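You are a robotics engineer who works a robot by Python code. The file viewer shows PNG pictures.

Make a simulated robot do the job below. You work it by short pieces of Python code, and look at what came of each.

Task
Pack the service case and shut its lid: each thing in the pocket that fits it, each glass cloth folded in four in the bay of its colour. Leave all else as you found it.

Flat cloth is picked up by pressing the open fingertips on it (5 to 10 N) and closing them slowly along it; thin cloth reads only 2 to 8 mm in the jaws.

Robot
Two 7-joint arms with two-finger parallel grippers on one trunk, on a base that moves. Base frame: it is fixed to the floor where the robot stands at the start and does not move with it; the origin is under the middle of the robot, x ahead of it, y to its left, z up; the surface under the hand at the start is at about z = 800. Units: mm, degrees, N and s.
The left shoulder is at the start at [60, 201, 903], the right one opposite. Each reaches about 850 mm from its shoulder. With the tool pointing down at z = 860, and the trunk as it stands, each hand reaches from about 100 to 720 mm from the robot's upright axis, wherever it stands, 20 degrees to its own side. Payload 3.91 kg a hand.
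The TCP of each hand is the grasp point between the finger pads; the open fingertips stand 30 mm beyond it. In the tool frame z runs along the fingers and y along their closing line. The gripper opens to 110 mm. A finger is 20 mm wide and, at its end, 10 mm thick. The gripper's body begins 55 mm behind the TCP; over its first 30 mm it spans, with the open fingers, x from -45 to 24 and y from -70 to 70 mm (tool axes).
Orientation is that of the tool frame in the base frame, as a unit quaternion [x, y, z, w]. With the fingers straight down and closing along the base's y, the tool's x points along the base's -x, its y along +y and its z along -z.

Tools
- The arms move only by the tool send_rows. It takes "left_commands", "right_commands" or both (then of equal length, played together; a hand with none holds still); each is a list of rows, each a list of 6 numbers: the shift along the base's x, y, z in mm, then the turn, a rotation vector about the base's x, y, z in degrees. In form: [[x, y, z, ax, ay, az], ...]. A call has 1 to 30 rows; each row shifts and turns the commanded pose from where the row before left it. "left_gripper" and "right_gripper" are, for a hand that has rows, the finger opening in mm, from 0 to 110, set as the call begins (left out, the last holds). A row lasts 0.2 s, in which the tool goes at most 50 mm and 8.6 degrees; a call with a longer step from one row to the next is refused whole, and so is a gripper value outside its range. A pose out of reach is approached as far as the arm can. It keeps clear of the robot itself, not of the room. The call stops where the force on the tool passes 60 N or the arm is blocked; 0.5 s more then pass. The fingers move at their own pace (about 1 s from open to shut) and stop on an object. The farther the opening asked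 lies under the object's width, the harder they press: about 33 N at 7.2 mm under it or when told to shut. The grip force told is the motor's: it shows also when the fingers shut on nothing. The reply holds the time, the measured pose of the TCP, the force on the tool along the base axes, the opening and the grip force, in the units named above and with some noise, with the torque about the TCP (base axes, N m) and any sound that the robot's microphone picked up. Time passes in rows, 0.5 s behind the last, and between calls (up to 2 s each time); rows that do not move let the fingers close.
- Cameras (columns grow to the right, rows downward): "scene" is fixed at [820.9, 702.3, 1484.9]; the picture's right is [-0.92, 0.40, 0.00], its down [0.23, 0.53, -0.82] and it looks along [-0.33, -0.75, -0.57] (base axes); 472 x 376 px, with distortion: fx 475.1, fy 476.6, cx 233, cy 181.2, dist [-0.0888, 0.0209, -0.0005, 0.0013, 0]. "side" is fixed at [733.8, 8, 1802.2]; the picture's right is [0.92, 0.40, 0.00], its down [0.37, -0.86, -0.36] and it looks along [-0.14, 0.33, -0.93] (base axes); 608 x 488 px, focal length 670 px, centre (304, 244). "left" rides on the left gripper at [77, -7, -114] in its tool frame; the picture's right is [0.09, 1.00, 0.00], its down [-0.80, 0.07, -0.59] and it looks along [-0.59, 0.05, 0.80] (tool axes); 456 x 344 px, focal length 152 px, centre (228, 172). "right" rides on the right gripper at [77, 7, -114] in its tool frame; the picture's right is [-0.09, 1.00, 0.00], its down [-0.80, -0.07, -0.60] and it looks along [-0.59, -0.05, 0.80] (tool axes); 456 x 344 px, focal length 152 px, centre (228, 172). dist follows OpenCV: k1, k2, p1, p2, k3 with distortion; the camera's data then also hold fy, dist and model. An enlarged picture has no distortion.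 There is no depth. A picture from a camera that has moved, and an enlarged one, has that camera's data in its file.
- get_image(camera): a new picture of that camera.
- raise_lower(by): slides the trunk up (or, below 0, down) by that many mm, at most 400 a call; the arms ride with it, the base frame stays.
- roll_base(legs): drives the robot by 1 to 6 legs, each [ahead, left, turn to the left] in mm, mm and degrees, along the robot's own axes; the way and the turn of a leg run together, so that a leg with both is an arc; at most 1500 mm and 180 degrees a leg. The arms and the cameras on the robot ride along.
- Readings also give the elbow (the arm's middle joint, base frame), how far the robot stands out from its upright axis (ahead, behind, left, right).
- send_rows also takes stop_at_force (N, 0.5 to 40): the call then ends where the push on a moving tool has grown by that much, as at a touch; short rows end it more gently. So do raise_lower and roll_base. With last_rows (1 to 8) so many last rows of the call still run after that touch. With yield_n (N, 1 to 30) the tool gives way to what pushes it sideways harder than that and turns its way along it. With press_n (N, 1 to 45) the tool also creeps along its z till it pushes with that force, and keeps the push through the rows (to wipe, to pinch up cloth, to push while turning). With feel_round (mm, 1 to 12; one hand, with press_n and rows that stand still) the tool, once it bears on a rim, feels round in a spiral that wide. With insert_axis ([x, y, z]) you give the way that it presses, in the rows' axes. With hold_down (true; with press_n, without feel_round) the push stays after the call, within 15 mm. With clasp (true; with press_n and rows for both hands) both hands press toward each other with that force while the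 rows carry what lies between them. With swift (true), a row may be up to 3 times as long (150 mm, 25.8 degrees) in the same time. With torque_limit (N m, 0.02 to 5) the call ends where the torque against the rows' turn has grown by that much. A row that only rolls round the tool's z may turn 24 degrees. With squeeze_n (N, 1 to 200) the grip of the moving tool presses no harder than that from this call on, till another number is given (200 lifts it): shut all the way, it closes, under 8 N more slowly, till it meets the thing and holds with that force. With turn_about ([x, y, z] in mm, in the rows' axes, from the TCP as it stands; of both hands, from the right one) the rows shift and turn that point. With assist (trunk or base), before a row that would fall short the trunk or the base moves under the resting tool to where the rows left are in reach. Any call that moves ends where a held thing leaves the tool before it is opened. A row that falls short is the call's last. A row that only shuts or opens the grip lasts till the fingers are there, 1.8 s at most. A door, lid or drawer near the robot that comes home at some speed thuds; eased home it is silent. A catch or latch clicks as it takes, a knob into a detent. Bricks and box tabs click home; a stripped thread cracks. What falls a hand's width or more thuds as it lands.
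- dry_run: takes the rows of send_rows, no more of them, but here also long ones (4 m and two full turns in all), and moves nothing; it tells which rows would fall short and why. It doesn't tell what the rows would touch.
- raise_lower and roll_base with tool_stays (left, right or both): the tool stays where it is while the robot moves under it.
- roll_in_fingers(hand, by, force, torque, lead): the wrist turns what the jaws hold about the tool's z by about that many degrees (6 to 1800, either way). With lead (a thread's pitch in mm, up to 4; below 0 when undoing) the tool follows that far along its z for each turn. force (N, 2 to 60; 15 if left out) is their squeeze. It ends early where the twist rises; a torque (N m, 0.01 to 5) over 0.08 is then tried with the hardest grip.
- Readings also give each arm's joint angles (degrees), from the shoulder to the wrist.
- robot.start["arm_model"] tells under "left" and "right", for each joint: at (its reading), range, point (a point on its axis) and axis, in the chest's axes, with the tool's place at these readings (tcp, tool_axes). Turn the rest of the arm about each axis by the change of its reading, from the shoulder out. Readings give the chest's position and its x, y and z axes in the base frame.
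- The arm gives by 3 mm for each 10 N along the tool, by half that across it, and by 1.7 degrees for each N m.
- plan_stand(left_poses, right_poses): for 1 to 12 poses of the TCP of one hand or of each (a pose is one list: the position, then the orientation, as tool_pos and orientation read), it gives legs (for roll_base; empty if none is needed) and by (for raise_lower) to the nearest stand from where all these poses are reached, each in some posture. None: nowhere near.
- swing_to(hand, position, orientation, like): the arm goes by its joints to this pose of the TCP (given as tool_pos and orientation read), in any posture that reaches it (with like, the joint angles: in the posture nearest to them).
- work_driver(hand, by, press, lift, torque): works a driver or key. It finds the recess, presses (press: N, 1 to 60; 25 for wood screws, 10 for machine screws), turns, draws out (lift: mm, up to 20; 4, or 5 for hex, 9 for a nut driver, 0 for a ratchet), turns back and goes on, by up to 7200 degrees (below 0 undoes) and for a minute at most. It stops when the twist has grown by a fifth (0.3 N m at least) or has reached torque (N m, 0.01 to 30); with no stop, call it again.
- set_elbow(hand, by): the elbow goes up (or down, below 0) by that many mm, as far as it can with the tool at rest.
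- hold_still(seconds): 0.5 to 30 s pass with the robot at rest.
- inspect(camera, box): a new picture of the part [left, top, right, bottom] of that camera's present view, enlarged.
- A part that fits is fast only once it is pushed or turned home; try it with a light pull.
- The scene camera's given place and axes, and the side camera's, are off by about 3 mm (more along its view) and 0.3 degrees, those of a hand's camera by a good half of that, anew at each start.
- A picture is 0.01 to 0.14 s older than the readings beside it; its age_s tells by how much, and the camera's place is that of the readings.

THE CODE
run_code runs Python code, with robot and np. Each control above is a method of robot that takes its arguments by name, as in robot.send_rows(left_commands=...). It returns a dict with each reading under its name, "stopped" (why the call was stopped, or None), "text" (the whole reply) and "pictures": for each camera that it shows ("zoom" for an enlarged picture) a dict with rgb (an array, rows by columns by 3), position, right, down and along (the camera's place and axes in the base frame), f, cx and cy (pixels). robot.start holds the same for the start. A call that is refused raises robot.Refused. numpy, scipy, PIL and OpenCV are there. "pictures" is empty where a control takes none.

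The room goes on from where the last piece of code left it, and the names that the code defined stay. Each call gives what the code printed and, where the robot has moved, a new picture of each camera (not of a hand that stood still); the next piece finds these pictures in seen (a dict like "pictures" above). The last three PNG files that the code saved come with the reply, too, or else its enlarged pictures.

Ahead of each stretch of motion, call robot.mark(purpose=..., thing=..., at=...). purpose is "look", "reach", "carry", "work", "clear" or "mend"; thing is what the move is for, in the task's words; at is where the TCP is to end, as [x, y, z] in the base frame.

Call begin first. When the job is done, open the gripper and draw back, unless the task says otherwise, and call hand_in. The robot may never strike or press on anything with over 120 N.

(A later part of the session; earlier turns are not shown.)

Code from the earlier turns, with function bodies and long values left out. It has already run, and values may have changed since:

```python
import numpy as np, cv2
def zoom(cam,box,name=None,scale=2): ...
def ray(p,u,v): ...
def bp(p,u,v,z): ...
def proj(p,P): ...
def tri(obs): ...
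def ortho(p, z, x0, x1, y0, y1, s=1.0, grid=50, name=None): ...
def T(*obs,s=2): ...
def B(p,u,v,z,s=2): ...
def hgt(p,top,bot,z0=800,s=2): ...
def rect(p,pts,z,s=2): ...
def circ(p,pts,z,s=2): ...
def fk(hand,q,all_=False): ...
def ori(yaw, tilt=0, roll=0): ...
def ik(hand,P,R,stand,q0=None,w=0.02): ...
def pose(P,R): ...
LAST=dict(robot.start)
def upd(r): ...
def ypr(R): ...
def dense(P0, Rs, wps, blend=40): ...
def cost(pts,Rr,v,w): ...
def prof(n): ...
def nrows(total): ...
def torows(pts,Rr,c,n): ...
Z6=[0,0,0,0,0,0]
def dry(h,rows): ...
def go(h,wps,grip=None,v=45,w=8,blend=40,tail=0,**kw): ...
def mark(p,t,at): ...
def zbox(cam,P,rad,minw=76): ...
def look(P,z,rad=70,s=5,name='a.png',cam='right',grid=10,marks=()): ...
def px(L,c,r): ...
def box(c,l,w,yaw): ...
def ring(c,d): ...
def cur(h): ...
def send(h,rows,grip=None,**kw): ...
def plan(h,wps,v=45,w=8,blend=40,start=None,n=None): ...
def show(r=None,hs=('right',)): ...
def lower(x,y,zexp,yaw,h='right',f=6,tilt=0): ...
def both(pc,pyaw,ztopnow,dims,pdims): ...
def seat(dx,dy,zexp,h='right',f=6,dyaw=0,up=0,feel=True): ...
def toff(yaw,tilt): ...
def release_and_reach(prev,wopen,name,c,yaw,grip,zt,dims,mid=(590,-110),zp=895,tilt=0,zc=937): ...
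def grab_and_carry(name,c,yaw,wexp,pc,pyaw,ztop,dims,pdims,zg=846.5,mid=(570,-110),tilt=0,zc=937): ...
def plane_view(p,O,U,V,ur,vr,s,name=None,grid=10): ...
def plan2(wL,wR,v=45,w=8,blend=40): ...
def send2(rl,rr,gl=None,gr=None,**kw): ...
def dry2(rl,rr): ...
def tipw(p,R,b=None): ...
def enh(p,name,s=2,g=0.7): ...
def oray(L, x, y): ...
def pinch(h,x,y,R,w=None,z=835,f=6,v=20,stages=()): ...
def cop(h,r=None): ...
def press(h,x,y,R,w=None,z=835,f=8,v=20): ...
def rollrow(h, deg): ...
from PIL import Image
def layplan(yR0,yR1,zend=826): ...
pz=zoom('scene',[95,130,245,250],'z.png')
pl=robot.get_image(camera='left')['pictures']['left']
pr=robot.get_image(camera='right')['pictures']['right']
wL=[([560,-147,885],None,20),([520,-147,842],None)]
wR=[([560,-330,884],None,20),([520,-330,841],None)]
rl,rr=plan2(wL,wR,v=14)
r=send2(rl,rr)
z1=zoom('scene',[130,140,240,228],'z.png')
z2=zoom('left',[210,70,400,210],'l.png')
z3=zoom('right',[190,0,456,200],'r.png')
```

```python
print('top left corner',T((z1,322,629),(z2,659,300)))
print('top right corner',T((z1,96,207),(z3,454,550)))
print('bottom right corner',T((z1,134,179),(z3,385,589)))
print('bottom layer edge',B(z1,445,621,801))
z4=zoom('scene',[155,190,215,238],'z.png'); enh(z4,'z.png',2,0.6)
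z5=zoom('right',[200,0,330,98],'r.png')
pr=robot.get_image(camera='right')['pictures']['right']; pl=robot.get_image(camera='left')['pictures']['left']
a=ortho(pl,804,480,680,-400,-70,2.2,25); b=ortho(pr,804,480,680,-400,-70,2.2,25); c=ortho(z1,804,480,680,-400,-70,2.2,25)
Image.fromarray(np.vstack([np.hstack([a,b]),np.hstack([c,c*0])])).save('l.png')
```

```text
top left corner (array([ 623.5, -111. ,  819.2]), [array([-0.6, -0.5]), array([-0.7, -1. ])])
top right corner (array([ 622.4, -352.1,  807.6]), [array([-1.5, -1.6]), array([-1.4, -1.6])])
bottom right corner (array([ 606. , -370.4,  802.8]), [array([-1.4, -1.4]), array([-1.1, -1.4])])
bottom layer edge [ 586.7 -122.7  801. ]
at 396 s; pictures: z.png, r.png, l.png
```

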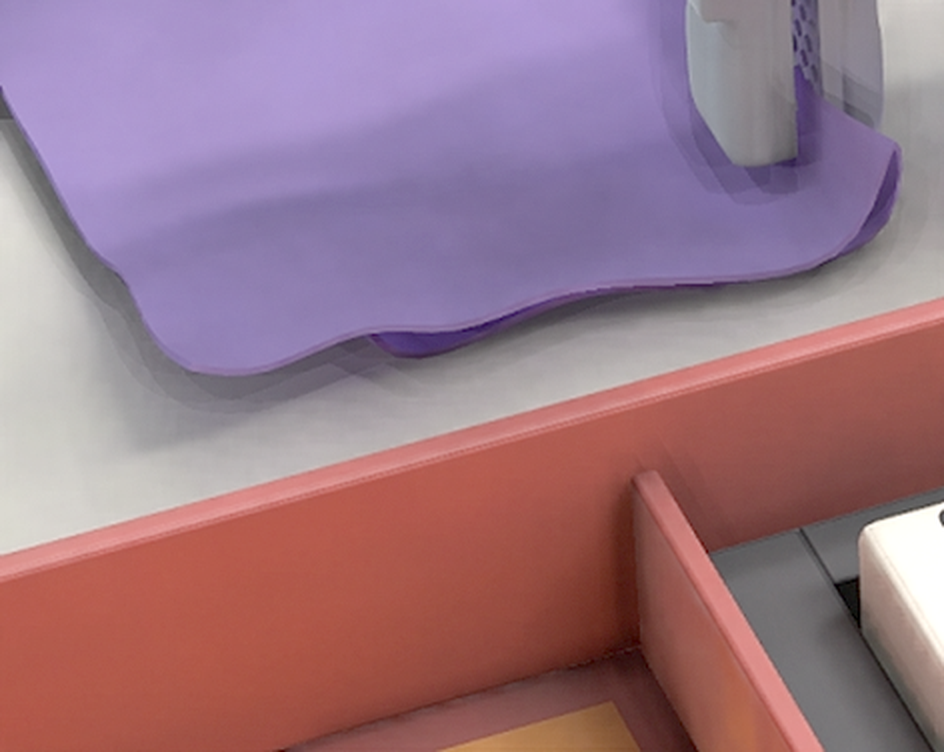

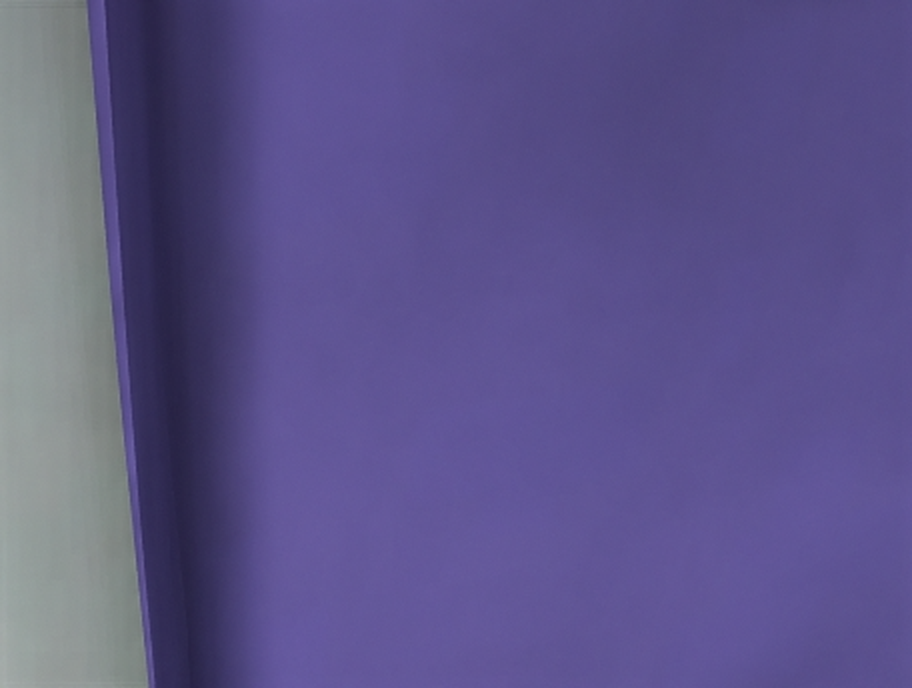

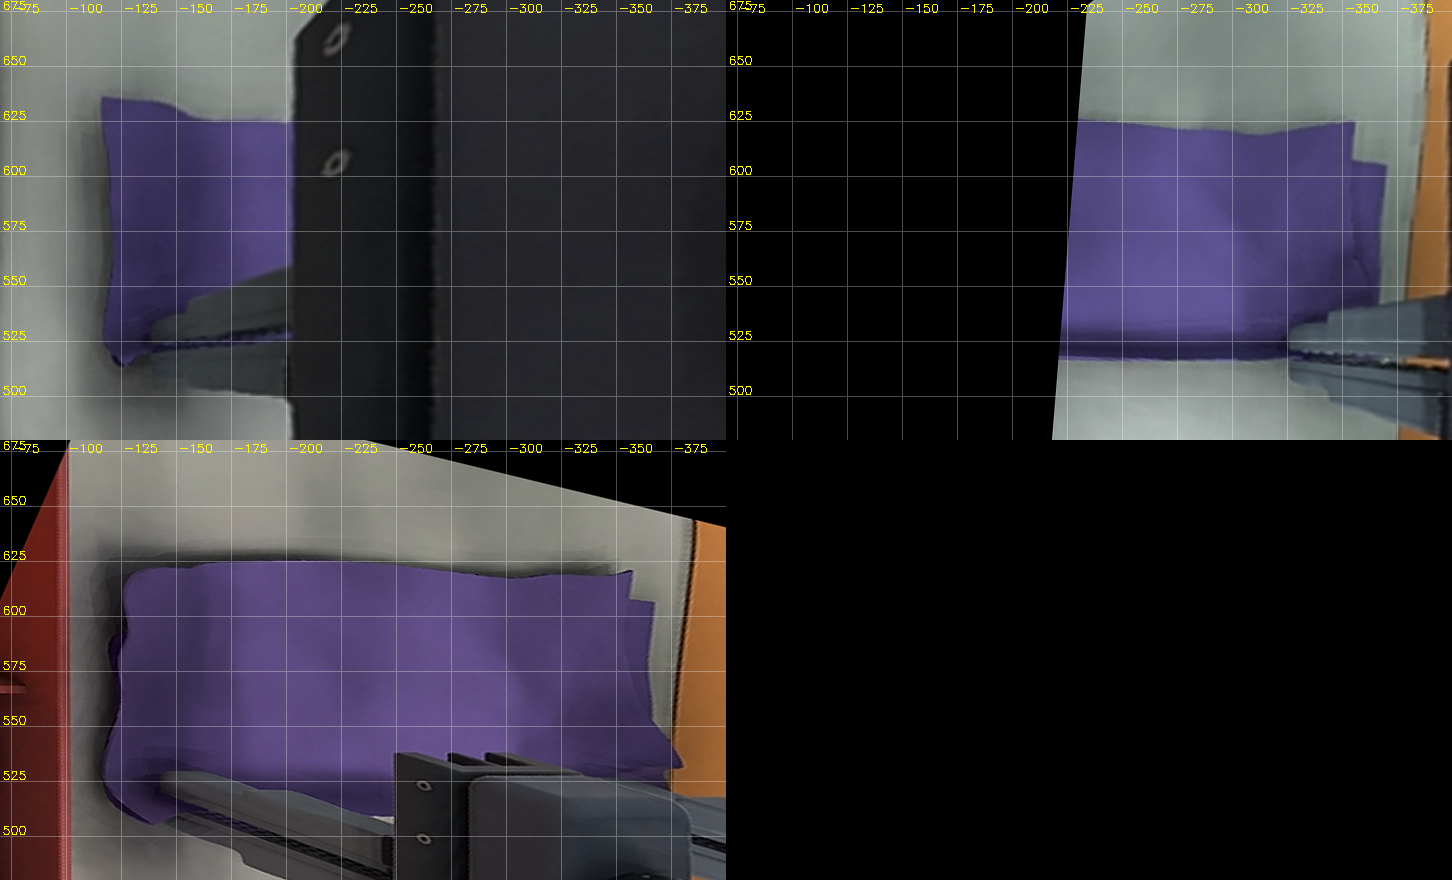

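```python
Rg=ori(90,0,40)
print(Rg.apply([0,0,1]),Rg.apply([0,1,0]),Rg.apply([1,0,0]))
st=(195,-220,0,150)
for R_ in (Rg,ori(70,0,40),ori(110,0,40)):
    w=tipw([606,-122,818],R_); print(ik('right',w[0],R_,st,LAST['right_joint angles']))
wps=[([520,-332,885],None,20),([600,-340,930],ori(-20),40),([690,-260,915],ori(70,0,25),40),tipw([660,-124,835],Rg)]
rows=plan('right',wps,v=40)
print(len(rows)); print(robot.dry_run(right_commands=rows[:30])['text'])
d=[list(np.r_[np.array(tipw([606,-122,818],Rg)[0])-tipw([660,-124,835],Rg)[0],0,0,0])]
```

```text
[-0.64278761  0.         -0.76604444] [-0.76604444  0.          0.64278761] [-0. -1. -0.]
(array([-29.,  81.,  -3.,  50.,   7.,  93., -58.]), np.float64(0.0), np.float64(0.0), array([ 546., -288., 1157.]))
(array([-23.,  74.,   0.,  62.,  11.,  79., -45.]), np.float64(0.0), np.float64(0.0), array([ 553., -333., 1182.]))
(array([ -24.,   88.,   23.,   41.,  155., -104.,  119.]), np.float64(0.0), np.float64(0.0), array([ 561., -295., 1109.]))
27
every row is in reach
at 396 s; pictures: scene, side
```

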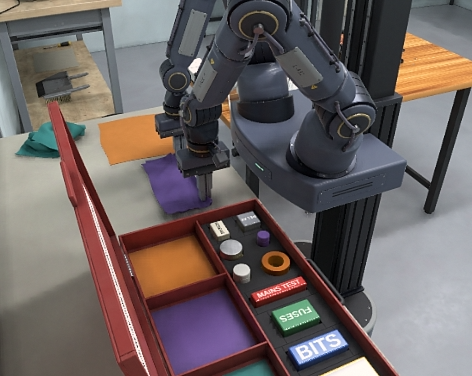

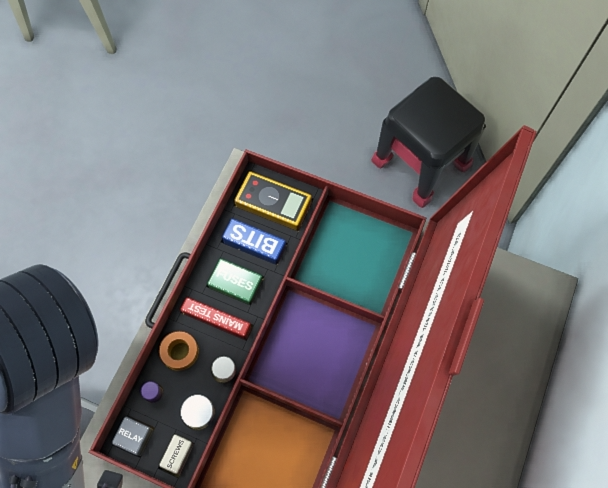

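```python
Rg=ori(75,0,40)
mark('mend','purple glass cloth',tipw([606,-122,818],Rg)[0])
wR=[([517,-331,885],None,20),([600,-340,930],ori(-20),40),([690,-260,915],ori(60,0,25),40),tipw([655,-134,832],Rg)]
rr=[Z6]*2+plan('right',wR,v=40)
rl=[Z6]*2+plan('left',[([517,-147,890],None,20),([485,-150,945],ori(-90))],v=22)
rl=rl+[Z6]*(len(rr)-len(rl))
ok=dry2(rl,rr); print(len(rr),ok)
if ok:
    r=send2(rl,rr,30,30); show(r,('left','right'))
    z1=zoom('scene',[130,140,240,228],'z.png')
    z2=zoom('left',[220,70,350,170],'l.png')
    z3=zoom('right',[130,80,290,200],'r.png')
```

```text
28 True
left [ 484.5 -149.   939.2] err [-0.5  1.1 -5.8] ypr [-90.   -0.1  -0.1] F [0.5, 0.2, 0.1] w 29.6 gf 0.0 q [ -6  24  32 129 -39  50 -22]
right [ 673.4 -138.1  852.8] err [-0.3  0.9 -2.2] ypr [75.4  0.3 40. ] F [-0.7, 0.5, -0.2] w 29.6 gf 0.0 q [-20  80   5  45   3  92 -47]
at 402 s; pictures: scene, right, left, side, z.png, l.png, r.png
```

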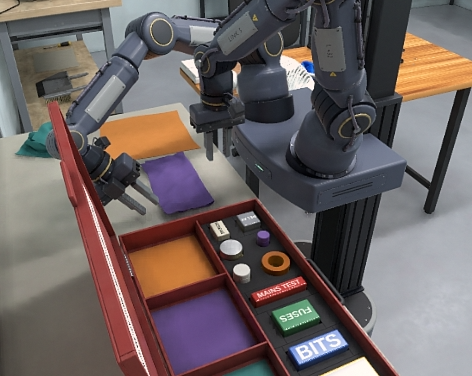

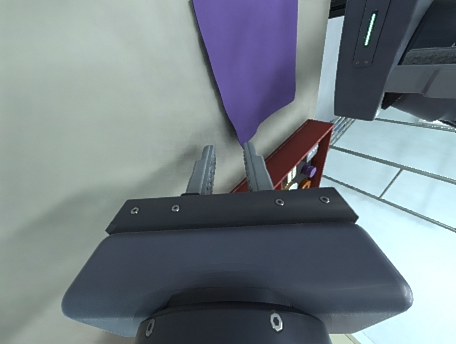

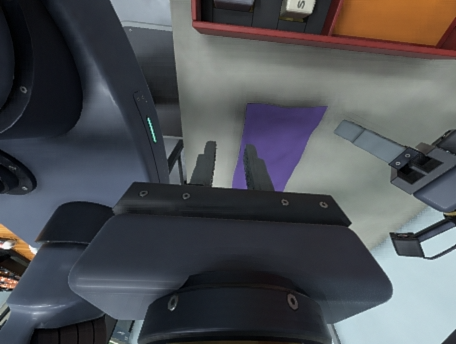

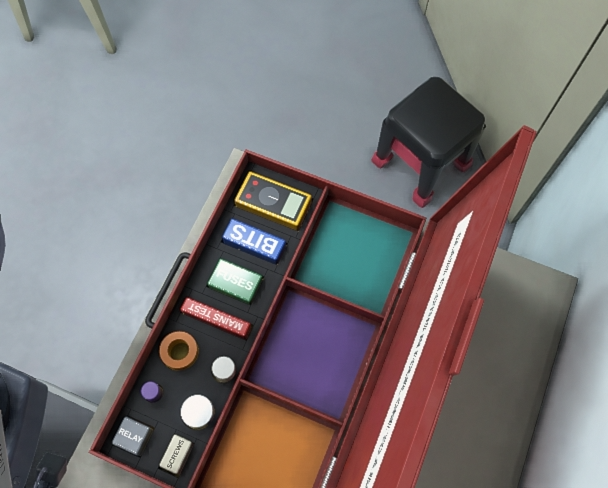

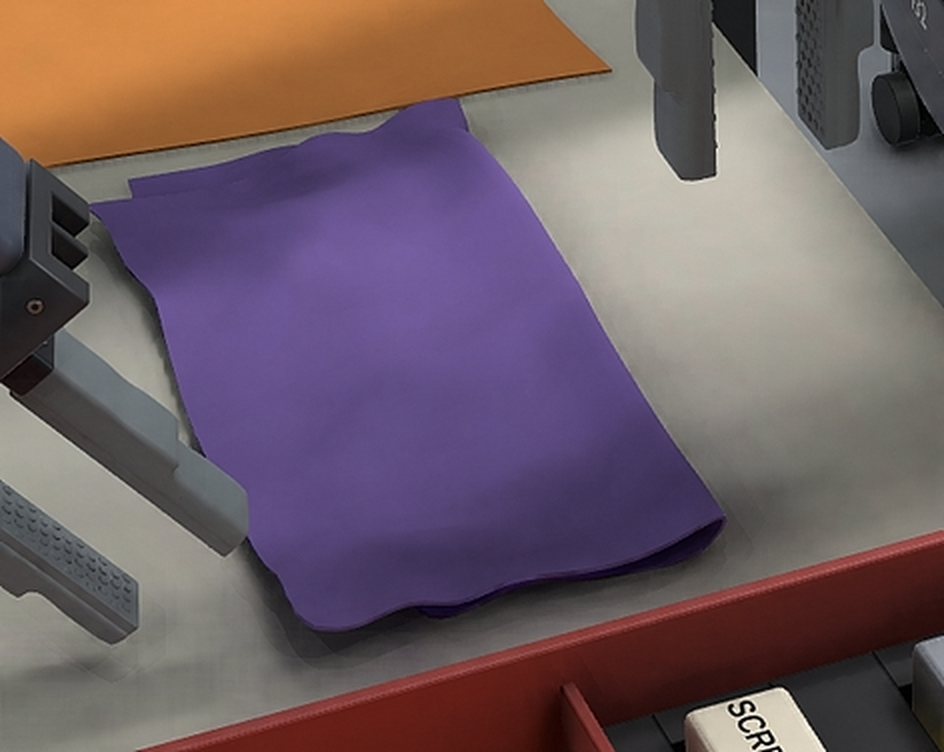

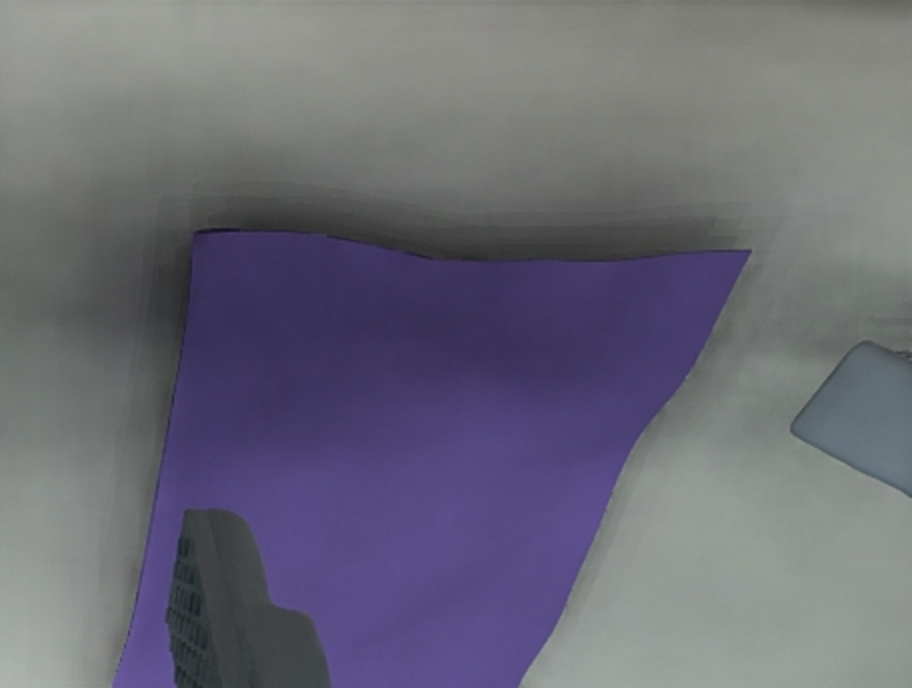

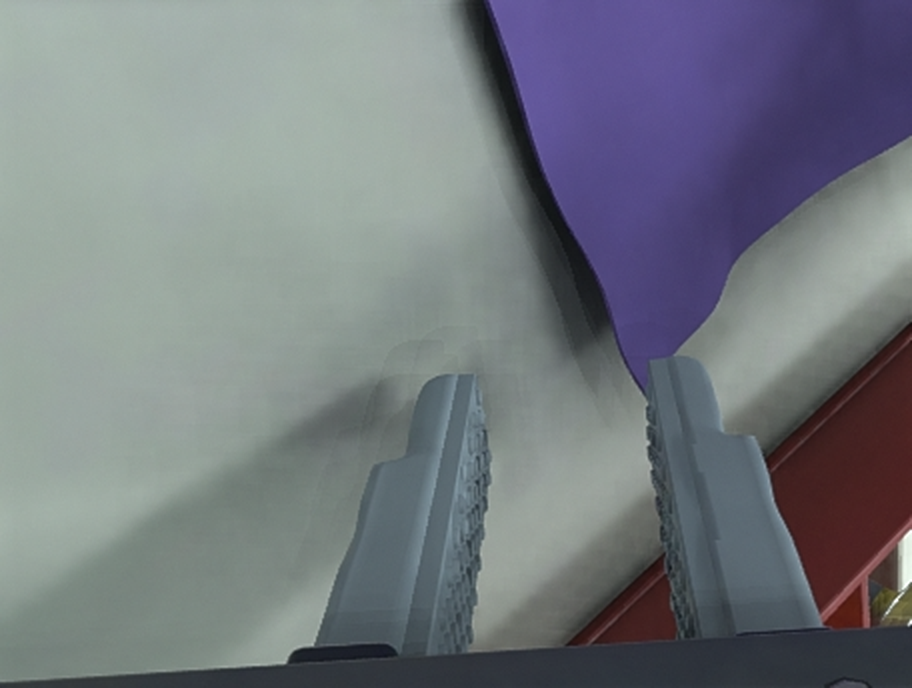

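```python
X,e=T((z2,750,251),(z3,650,402)); print(X,e, proj(z1,X)*2)
print(T((z2,750,251),(z3,650,402),(z1,315,628)))
print(T((z2,640,437),(z3,600,285)), T((z2,640,437),(z1,275,575)))
print('crease end L',T((z2,194,233),(z1,724,518)))
P,R=cur('right'); print(P+30*R.apply([0,0,1]))
z4=zoom('scene',[140,185,200,233]); enh(z4,'z.png',2,0.6)
```

```text
[ 626.6 -111.2  821.2] [array([ 5.8, -3.5]), array([ 0.4, -5. ])] [308.59875048 624.68587439]
(array([ 626. , -110.7,  820.7]), [array([ 4.4, -5.2]), array([ 0.8, -5.2]), array([-1.8, -0.6])])
(array([ 625.9, -148.4,  819.4]), [array([ 18.5, -12.1]), array([  4.1, -23.2])]) (array([ 625.4, -157.3,  806.1]), [array([-3.2, -4.6]), array([-4. , -3.1])])
crease end L (array([ 508.2, -120.2,  813.8]), [array([-2.6, -2.2]), array([-2.6, -0.5])])
[ 654.76012915 -133.12114065  829.8231338 ]
at 402 s; pictures: z.png
```

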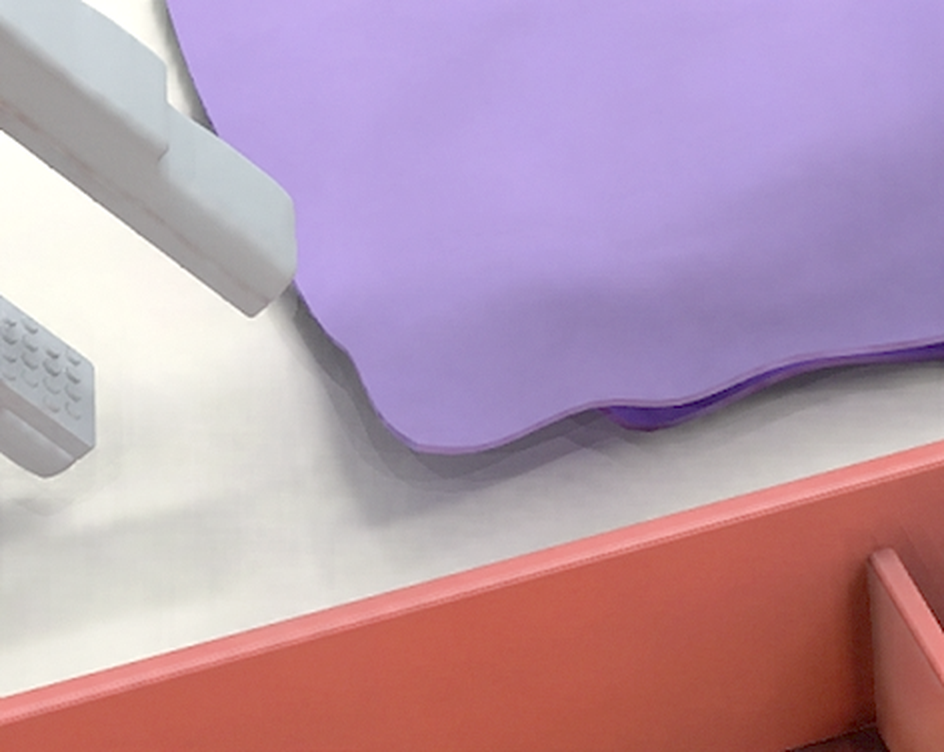

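```python
r=go('right',[tipw([640,-122,820.5],Rg,8),tipw([603,-117,820.5],Rg)],v=12)
r=send('right',[Z6]*4,0); show(r)
z1=zoom('scene',[140,170,220,234],'a.png')
if r['right_gripper_width']>0.3:
    r=go('right',[tipw([600,-119,850],Rg,10),tipw([590,-124,868],Rg)],v=12)
z1=zoom('scene',[140,170,220,234]); enh(z1,'z.png',2,0.6)
z3=zoom('right',[130,60,290,180]); enh(z3,'r.png',2,0.6)
```

```text
right [ 621.6 -121.2  841.7] err [-0.   0.8 -1.8] ypr [75.4  0.4 39.9] F [-0.5, 0.4, 0.2] w 29.6 gf 0.1 q [-22  76   6  61   4  81 -45]
right [ 622.8 -123.1  842.2] err [ 1.1 -1.1 -1.3] ypr [75.3  0.3 39.9] F [0.2, -0.7, 0.2] w 2.0 gf 33.3 q [-22  76   6  60   4  82 -45]
right [ 609.  -128.3  889.2] err [ 0.4  0.7 -1.8] ypr [75.3  0.3 39.8] F [-0.1, 0.2, -0.2] w 2.0 gf 33.1 q [-24  68   6  66   6  83 -44]
at 407 s; pictures: scene, right, side, a.png, z.png, r.png
```

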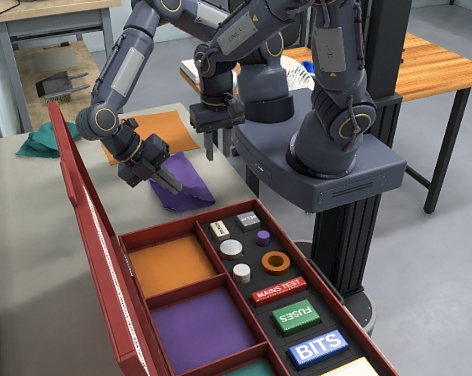

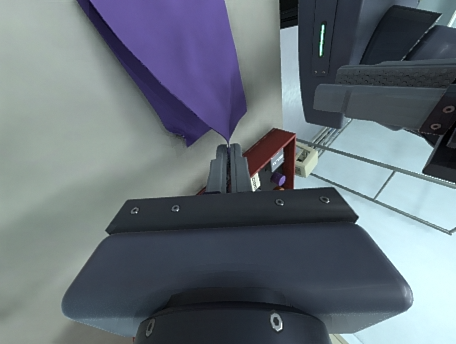

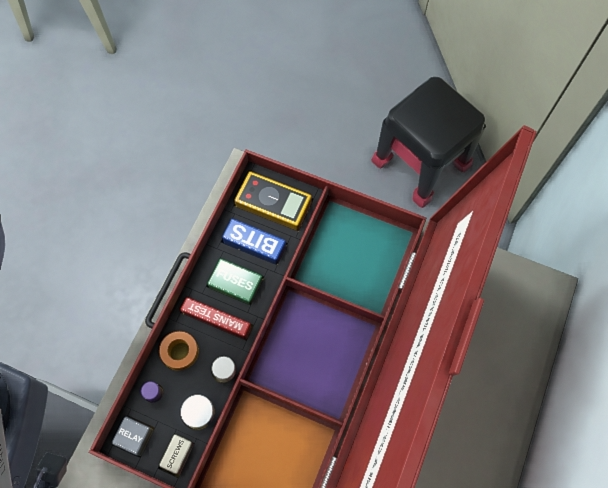

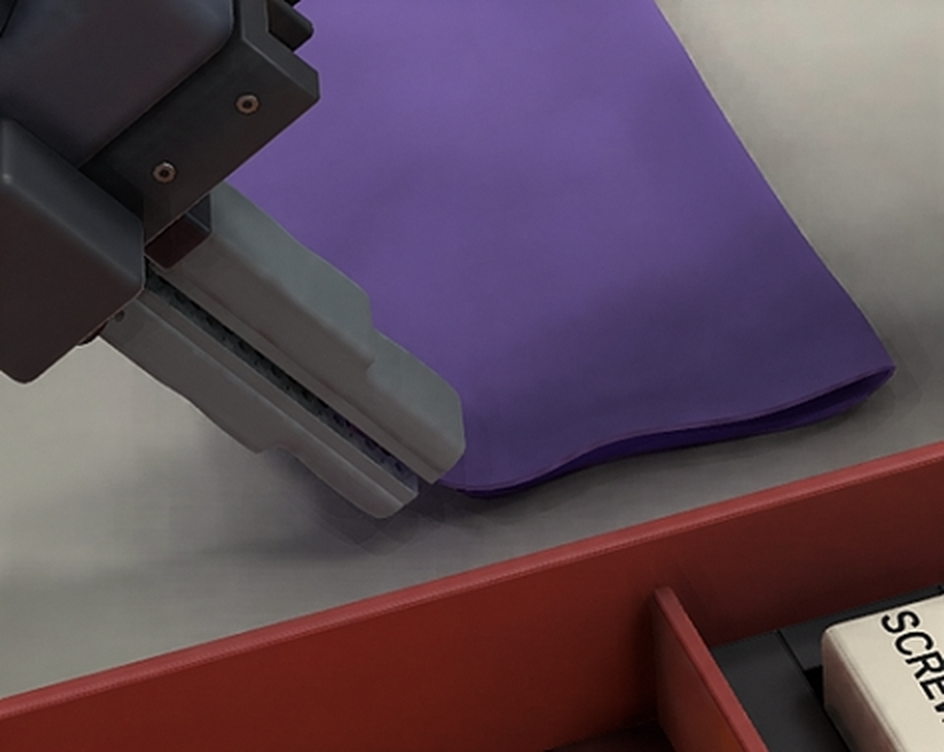

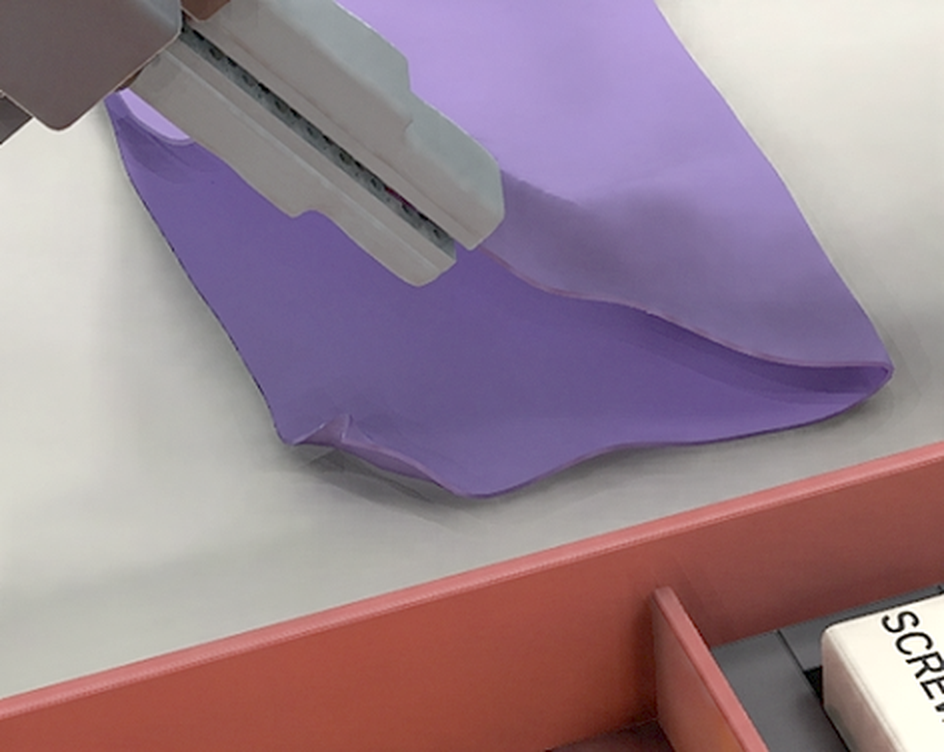

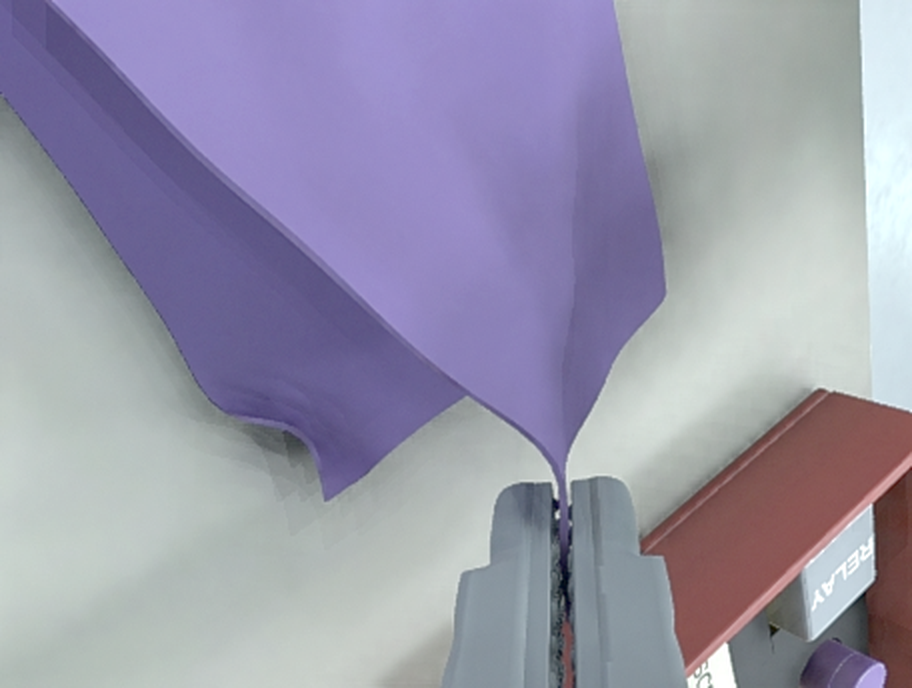

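```python
print('dog-ear tip',T((z1,345,415),(z3,327,499)))
print('edge',T((z1,287,442),(z3,222,412)))
print(B(z1,480,496,801),B(z1,287,442,801))
z2=zoom('left',[220,70,350,170]); enh(z2,'l.png',2,0.6)
z5=zoom('right',[0,0,300,200]); enh(z5,'r.png',2,0.6)
```

```text
dog-ear tip (array([ 614.4, -130. ,  824.9]), [array([-4.4,  2.1]), array([ 4.1, -2. ])])
edge (array([ 620.5, -149.2,  807.2]), [array([-1.6,  0.7]), array([ 1.5, -0.7])])
[ 588.5 -125.4  801. ] [ 618. -157.  801.]
at 407 s; pictures: l.png, r.png
```

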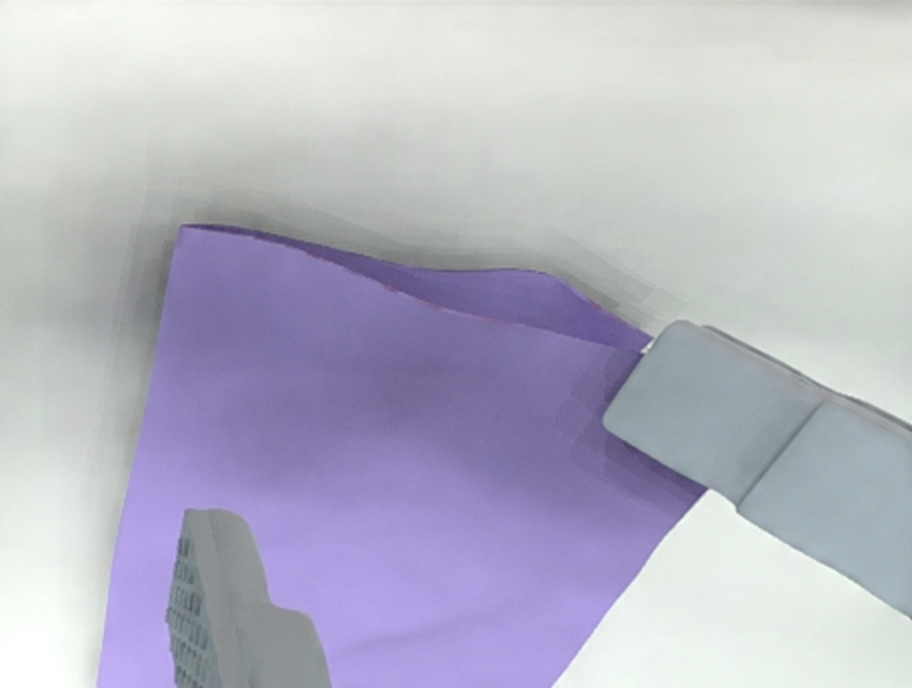

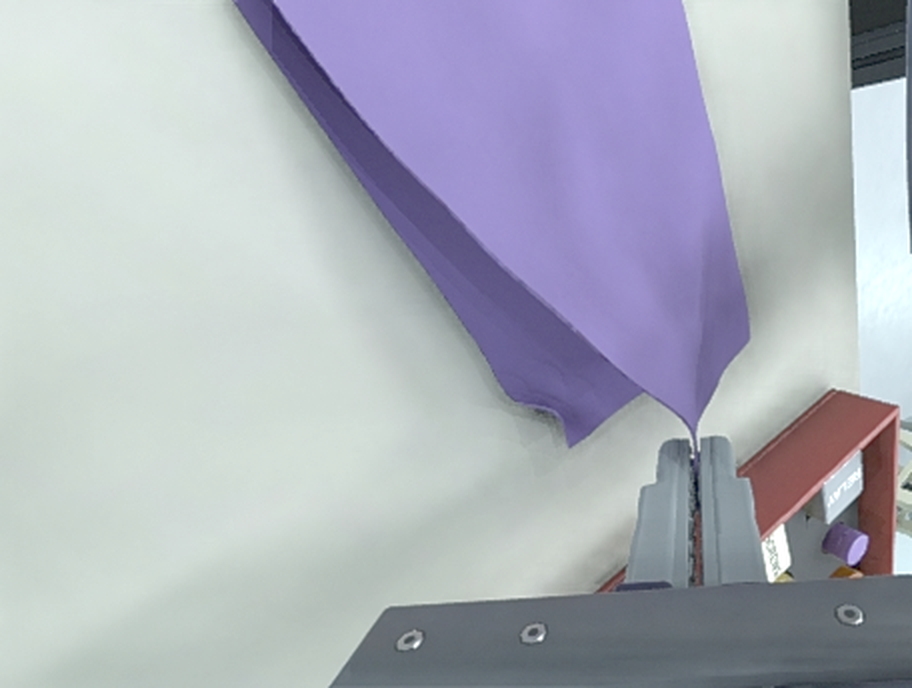

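```python
r=go('right',[tipw([592,-130,830],Rg,8),tipw([597,-128,814],Rg,6),tipw([608,-120,810.5],Rg)],v=10,tail=3)
z1=zoom('scene',[140,170,220,234]); enh(z1,'a.png',2,0.6)
mark('clear','purple glass cloth',[700,-200,900])
r=go('right',[tipw([609,-120,815],Rg)],v=10)
rows=[Z6]*2+plan('right',[tipw([645,-128,830],Rg,15),tipw([680,-200,880],ori(75,0,30))],v=22)
r=send('right',rows,14); show(r)
z1=zoom('scene',[130,140,240,228]); enh(z1,'z.png',2,0.6)
z3=zoom('right',[100,0,400,200]); enh(z3,'r.png',2,0.6)
```

```text
right [ 627.3 -125.   831. ] err [ 0.7 -0.  -2.5] ypr [75.3  0.1 39.9] F [-0.8, -0.8, 2.4] w 2.0 gf 33.3 q [-22  77   5  59   4  82 -46]
right [ 627.6 -125.6  836.3] err [-0.1 -0.6 -1.7] ypr [75.3  0.3 39.9] F [-0.5, -0.5, 0.9] w 2.0 gf 32.8 q [-22  77   5  59   4  82 -46]
right [ 694.3 -203.6  903.2] err [-0.2  0.3 -2.8] ypr [75.1  0.1 29.9] F [-0.8, -0.3, -0.2] w 13.8 gf 0.1 q [-19  66   2  57  -2  87 -50]
at 414 s; pictures: scene, right, side, a.png, z.png, r.png
```

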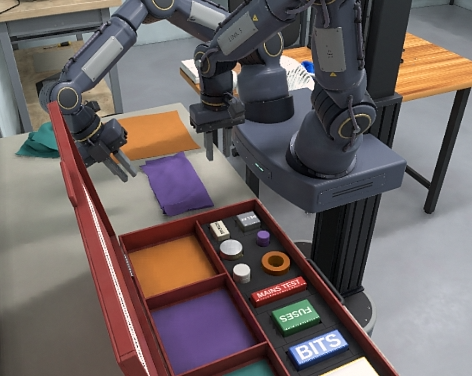

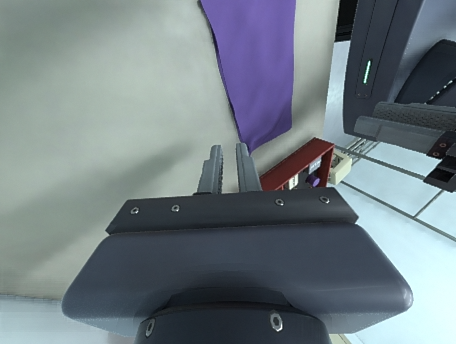

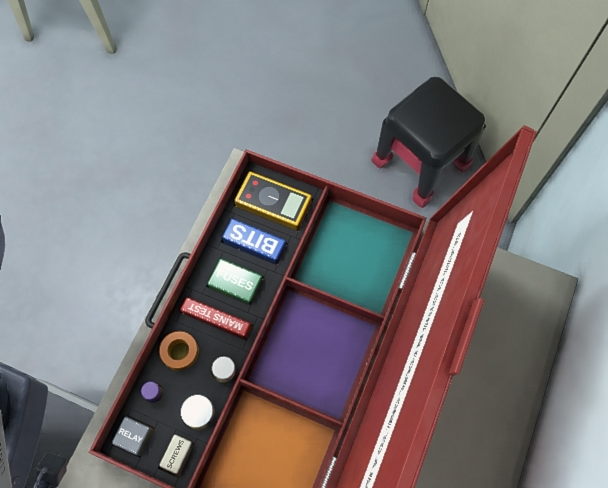

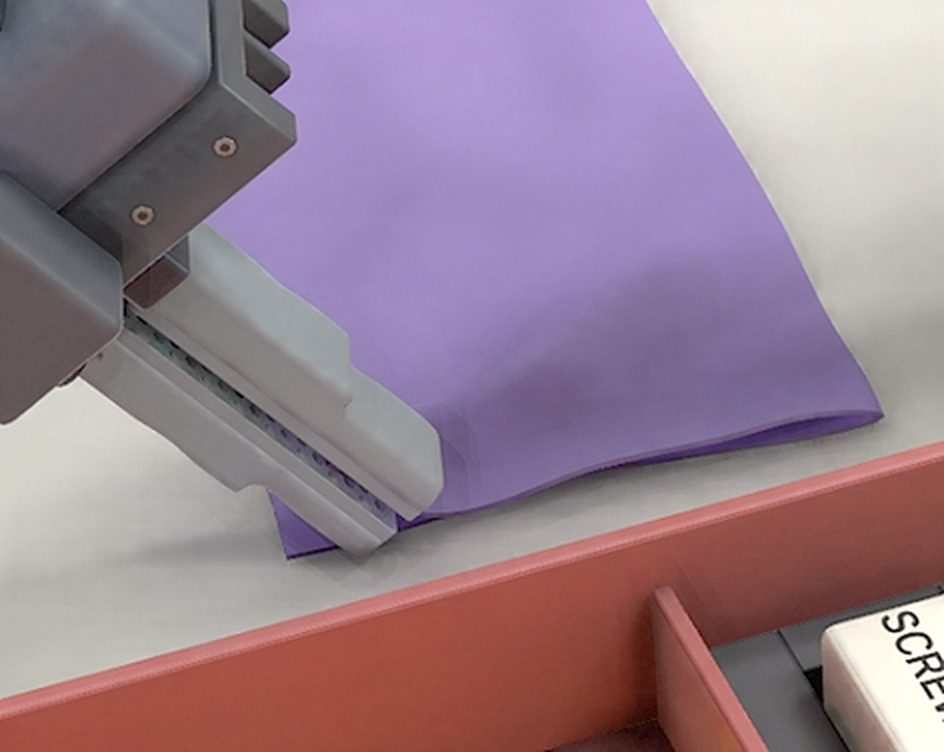

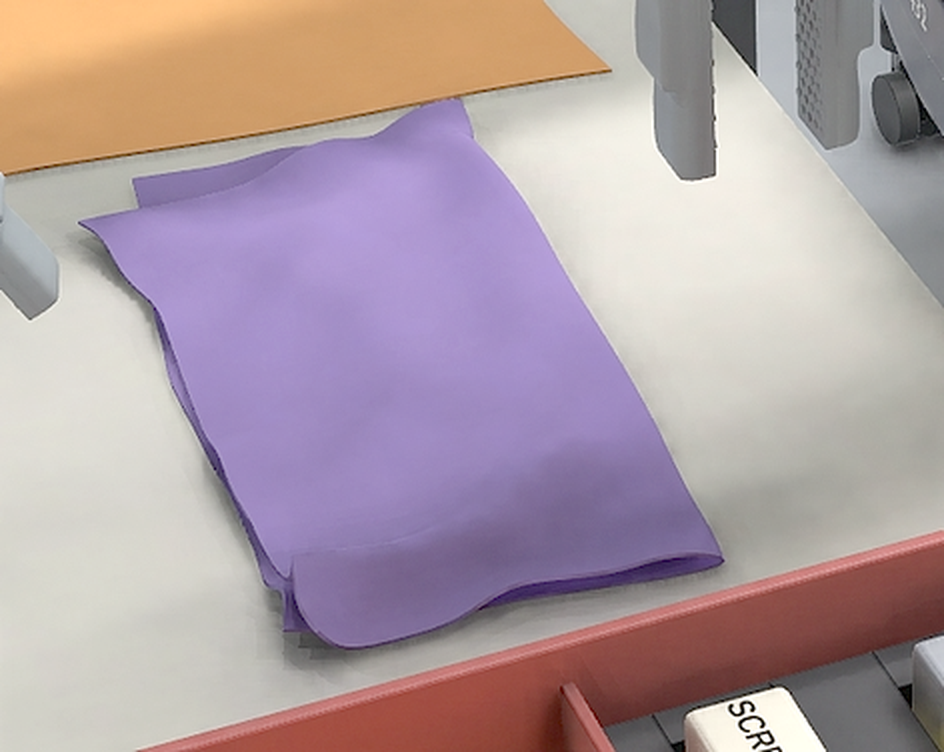

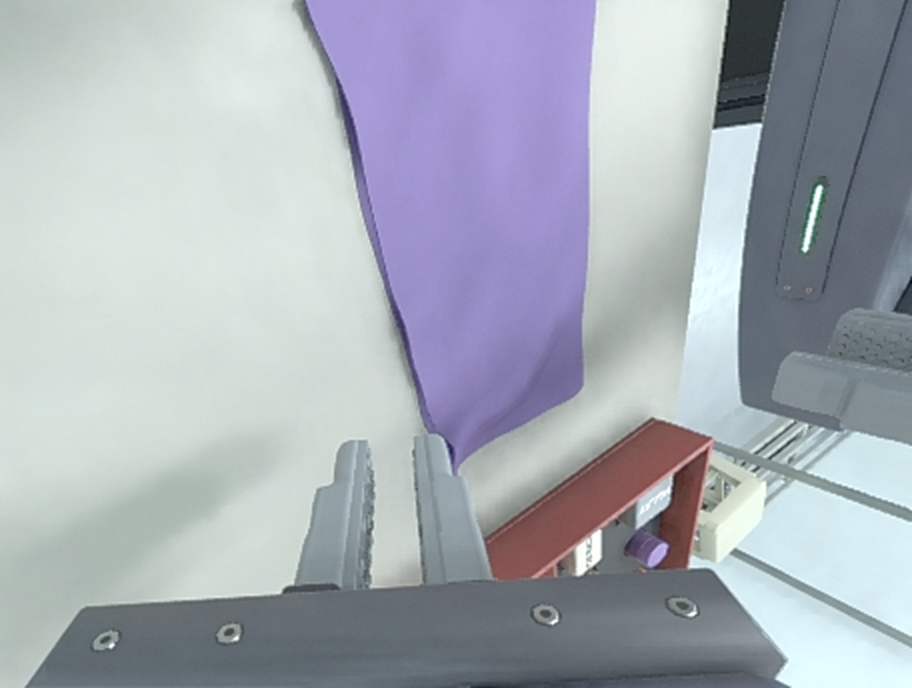

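```python
pr=robot.get_image(camera='right')['pictures']['right']; pl=robot.get_image(camera='left')['pictures']['left']
a=ortho(pl,804,480,680,-400,-70,2.2,25); b=ortho(pr,804,480,680,-400,-70,2.2,25); c=ortho(z1,804,480,680,-400,-70,2.2,25)
Image.fromarray(np.vstack([np.hstack([a,b]),np.hstack([c,c*0])])).save('l.png')
z4=zoom('scene',[133,138,193,186]); enh(z4,'z.png',2,0.8)
for n_,(u,v,z) in dict(topR=(78,222,808),botR=(133,179,801),creaseR=(460,99,810),creaseL=(723,560,805),botL=(284,631,801),topL=(340,645,810)).items(): print(n_,B(z1,u,v,z))
```

```text
topR [ 629.3 -343.3  808. ]
botR [ 605.3 -371.3  801. ]
creaseR [ 500.4 -361.4  810. ]
creaseL [ 510.3 -112.5  805. ]
botL [ 627.5 -136.   801. ]
topL [ 618.3 -113.4  810. ]
at 414 s; pictures: l.png, z.png
```

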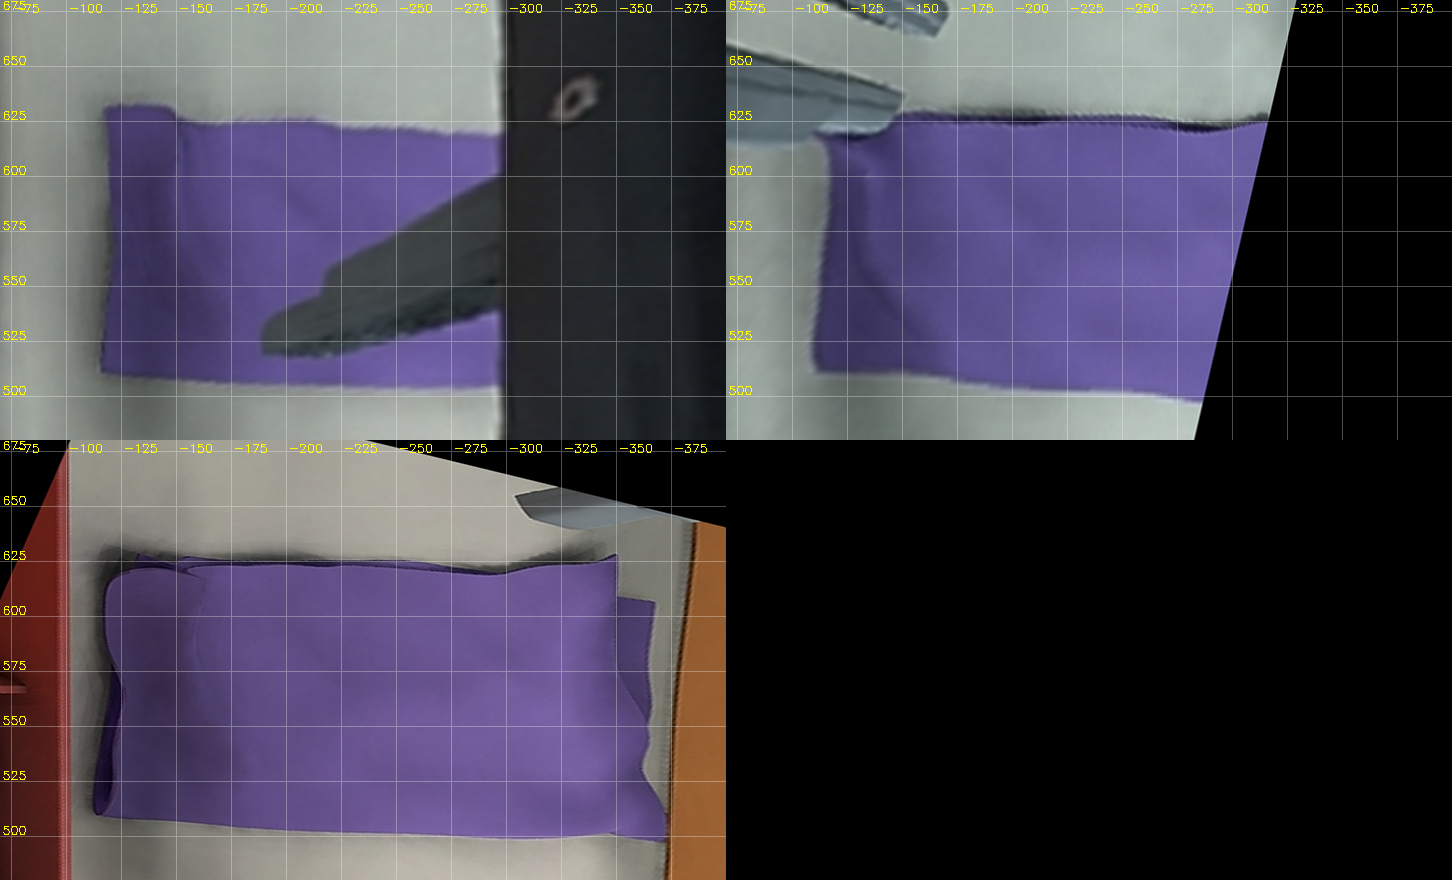

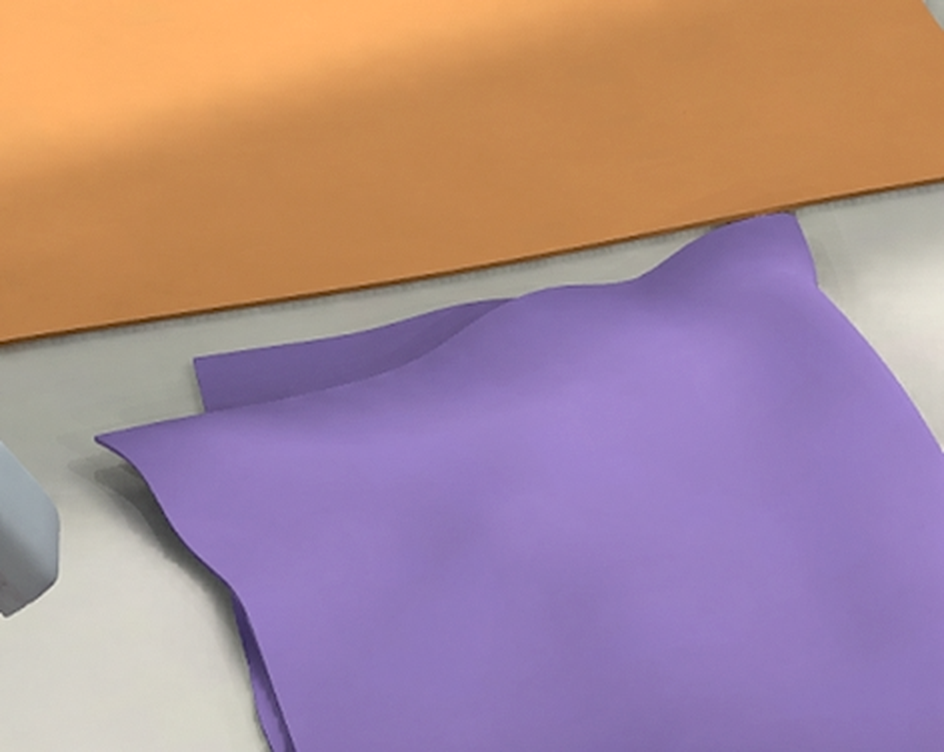

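```python
Rg=ori(88,0,40)
mark('mend','purple glass cloth',tipw([607,-335,816],Rg)[0])
r=go('right',[tipw([675,-310,855],Rg,30),tipw([650,-335,822],Rg)],grip=30,v=28)
z1=zoom('scene',[125,138,185,186]); enh(z1,'z.png',2,0.8)
z3=zoom('right',[150,80,310,200]); enh(z3,'r.png',2,0.7)
```

```text
right [ 670.6 -337.3  841.6] err [ 1.3 -1.7 -3.4] ypr [88.4  0.3 39.8] F [0.4, 0.3, -0.4] w 29.7 gf 0.1 q [ -6  68   0  63 -10  91 -72]
at 416 s; pictures: scene, right, side, z.png, r.png
```

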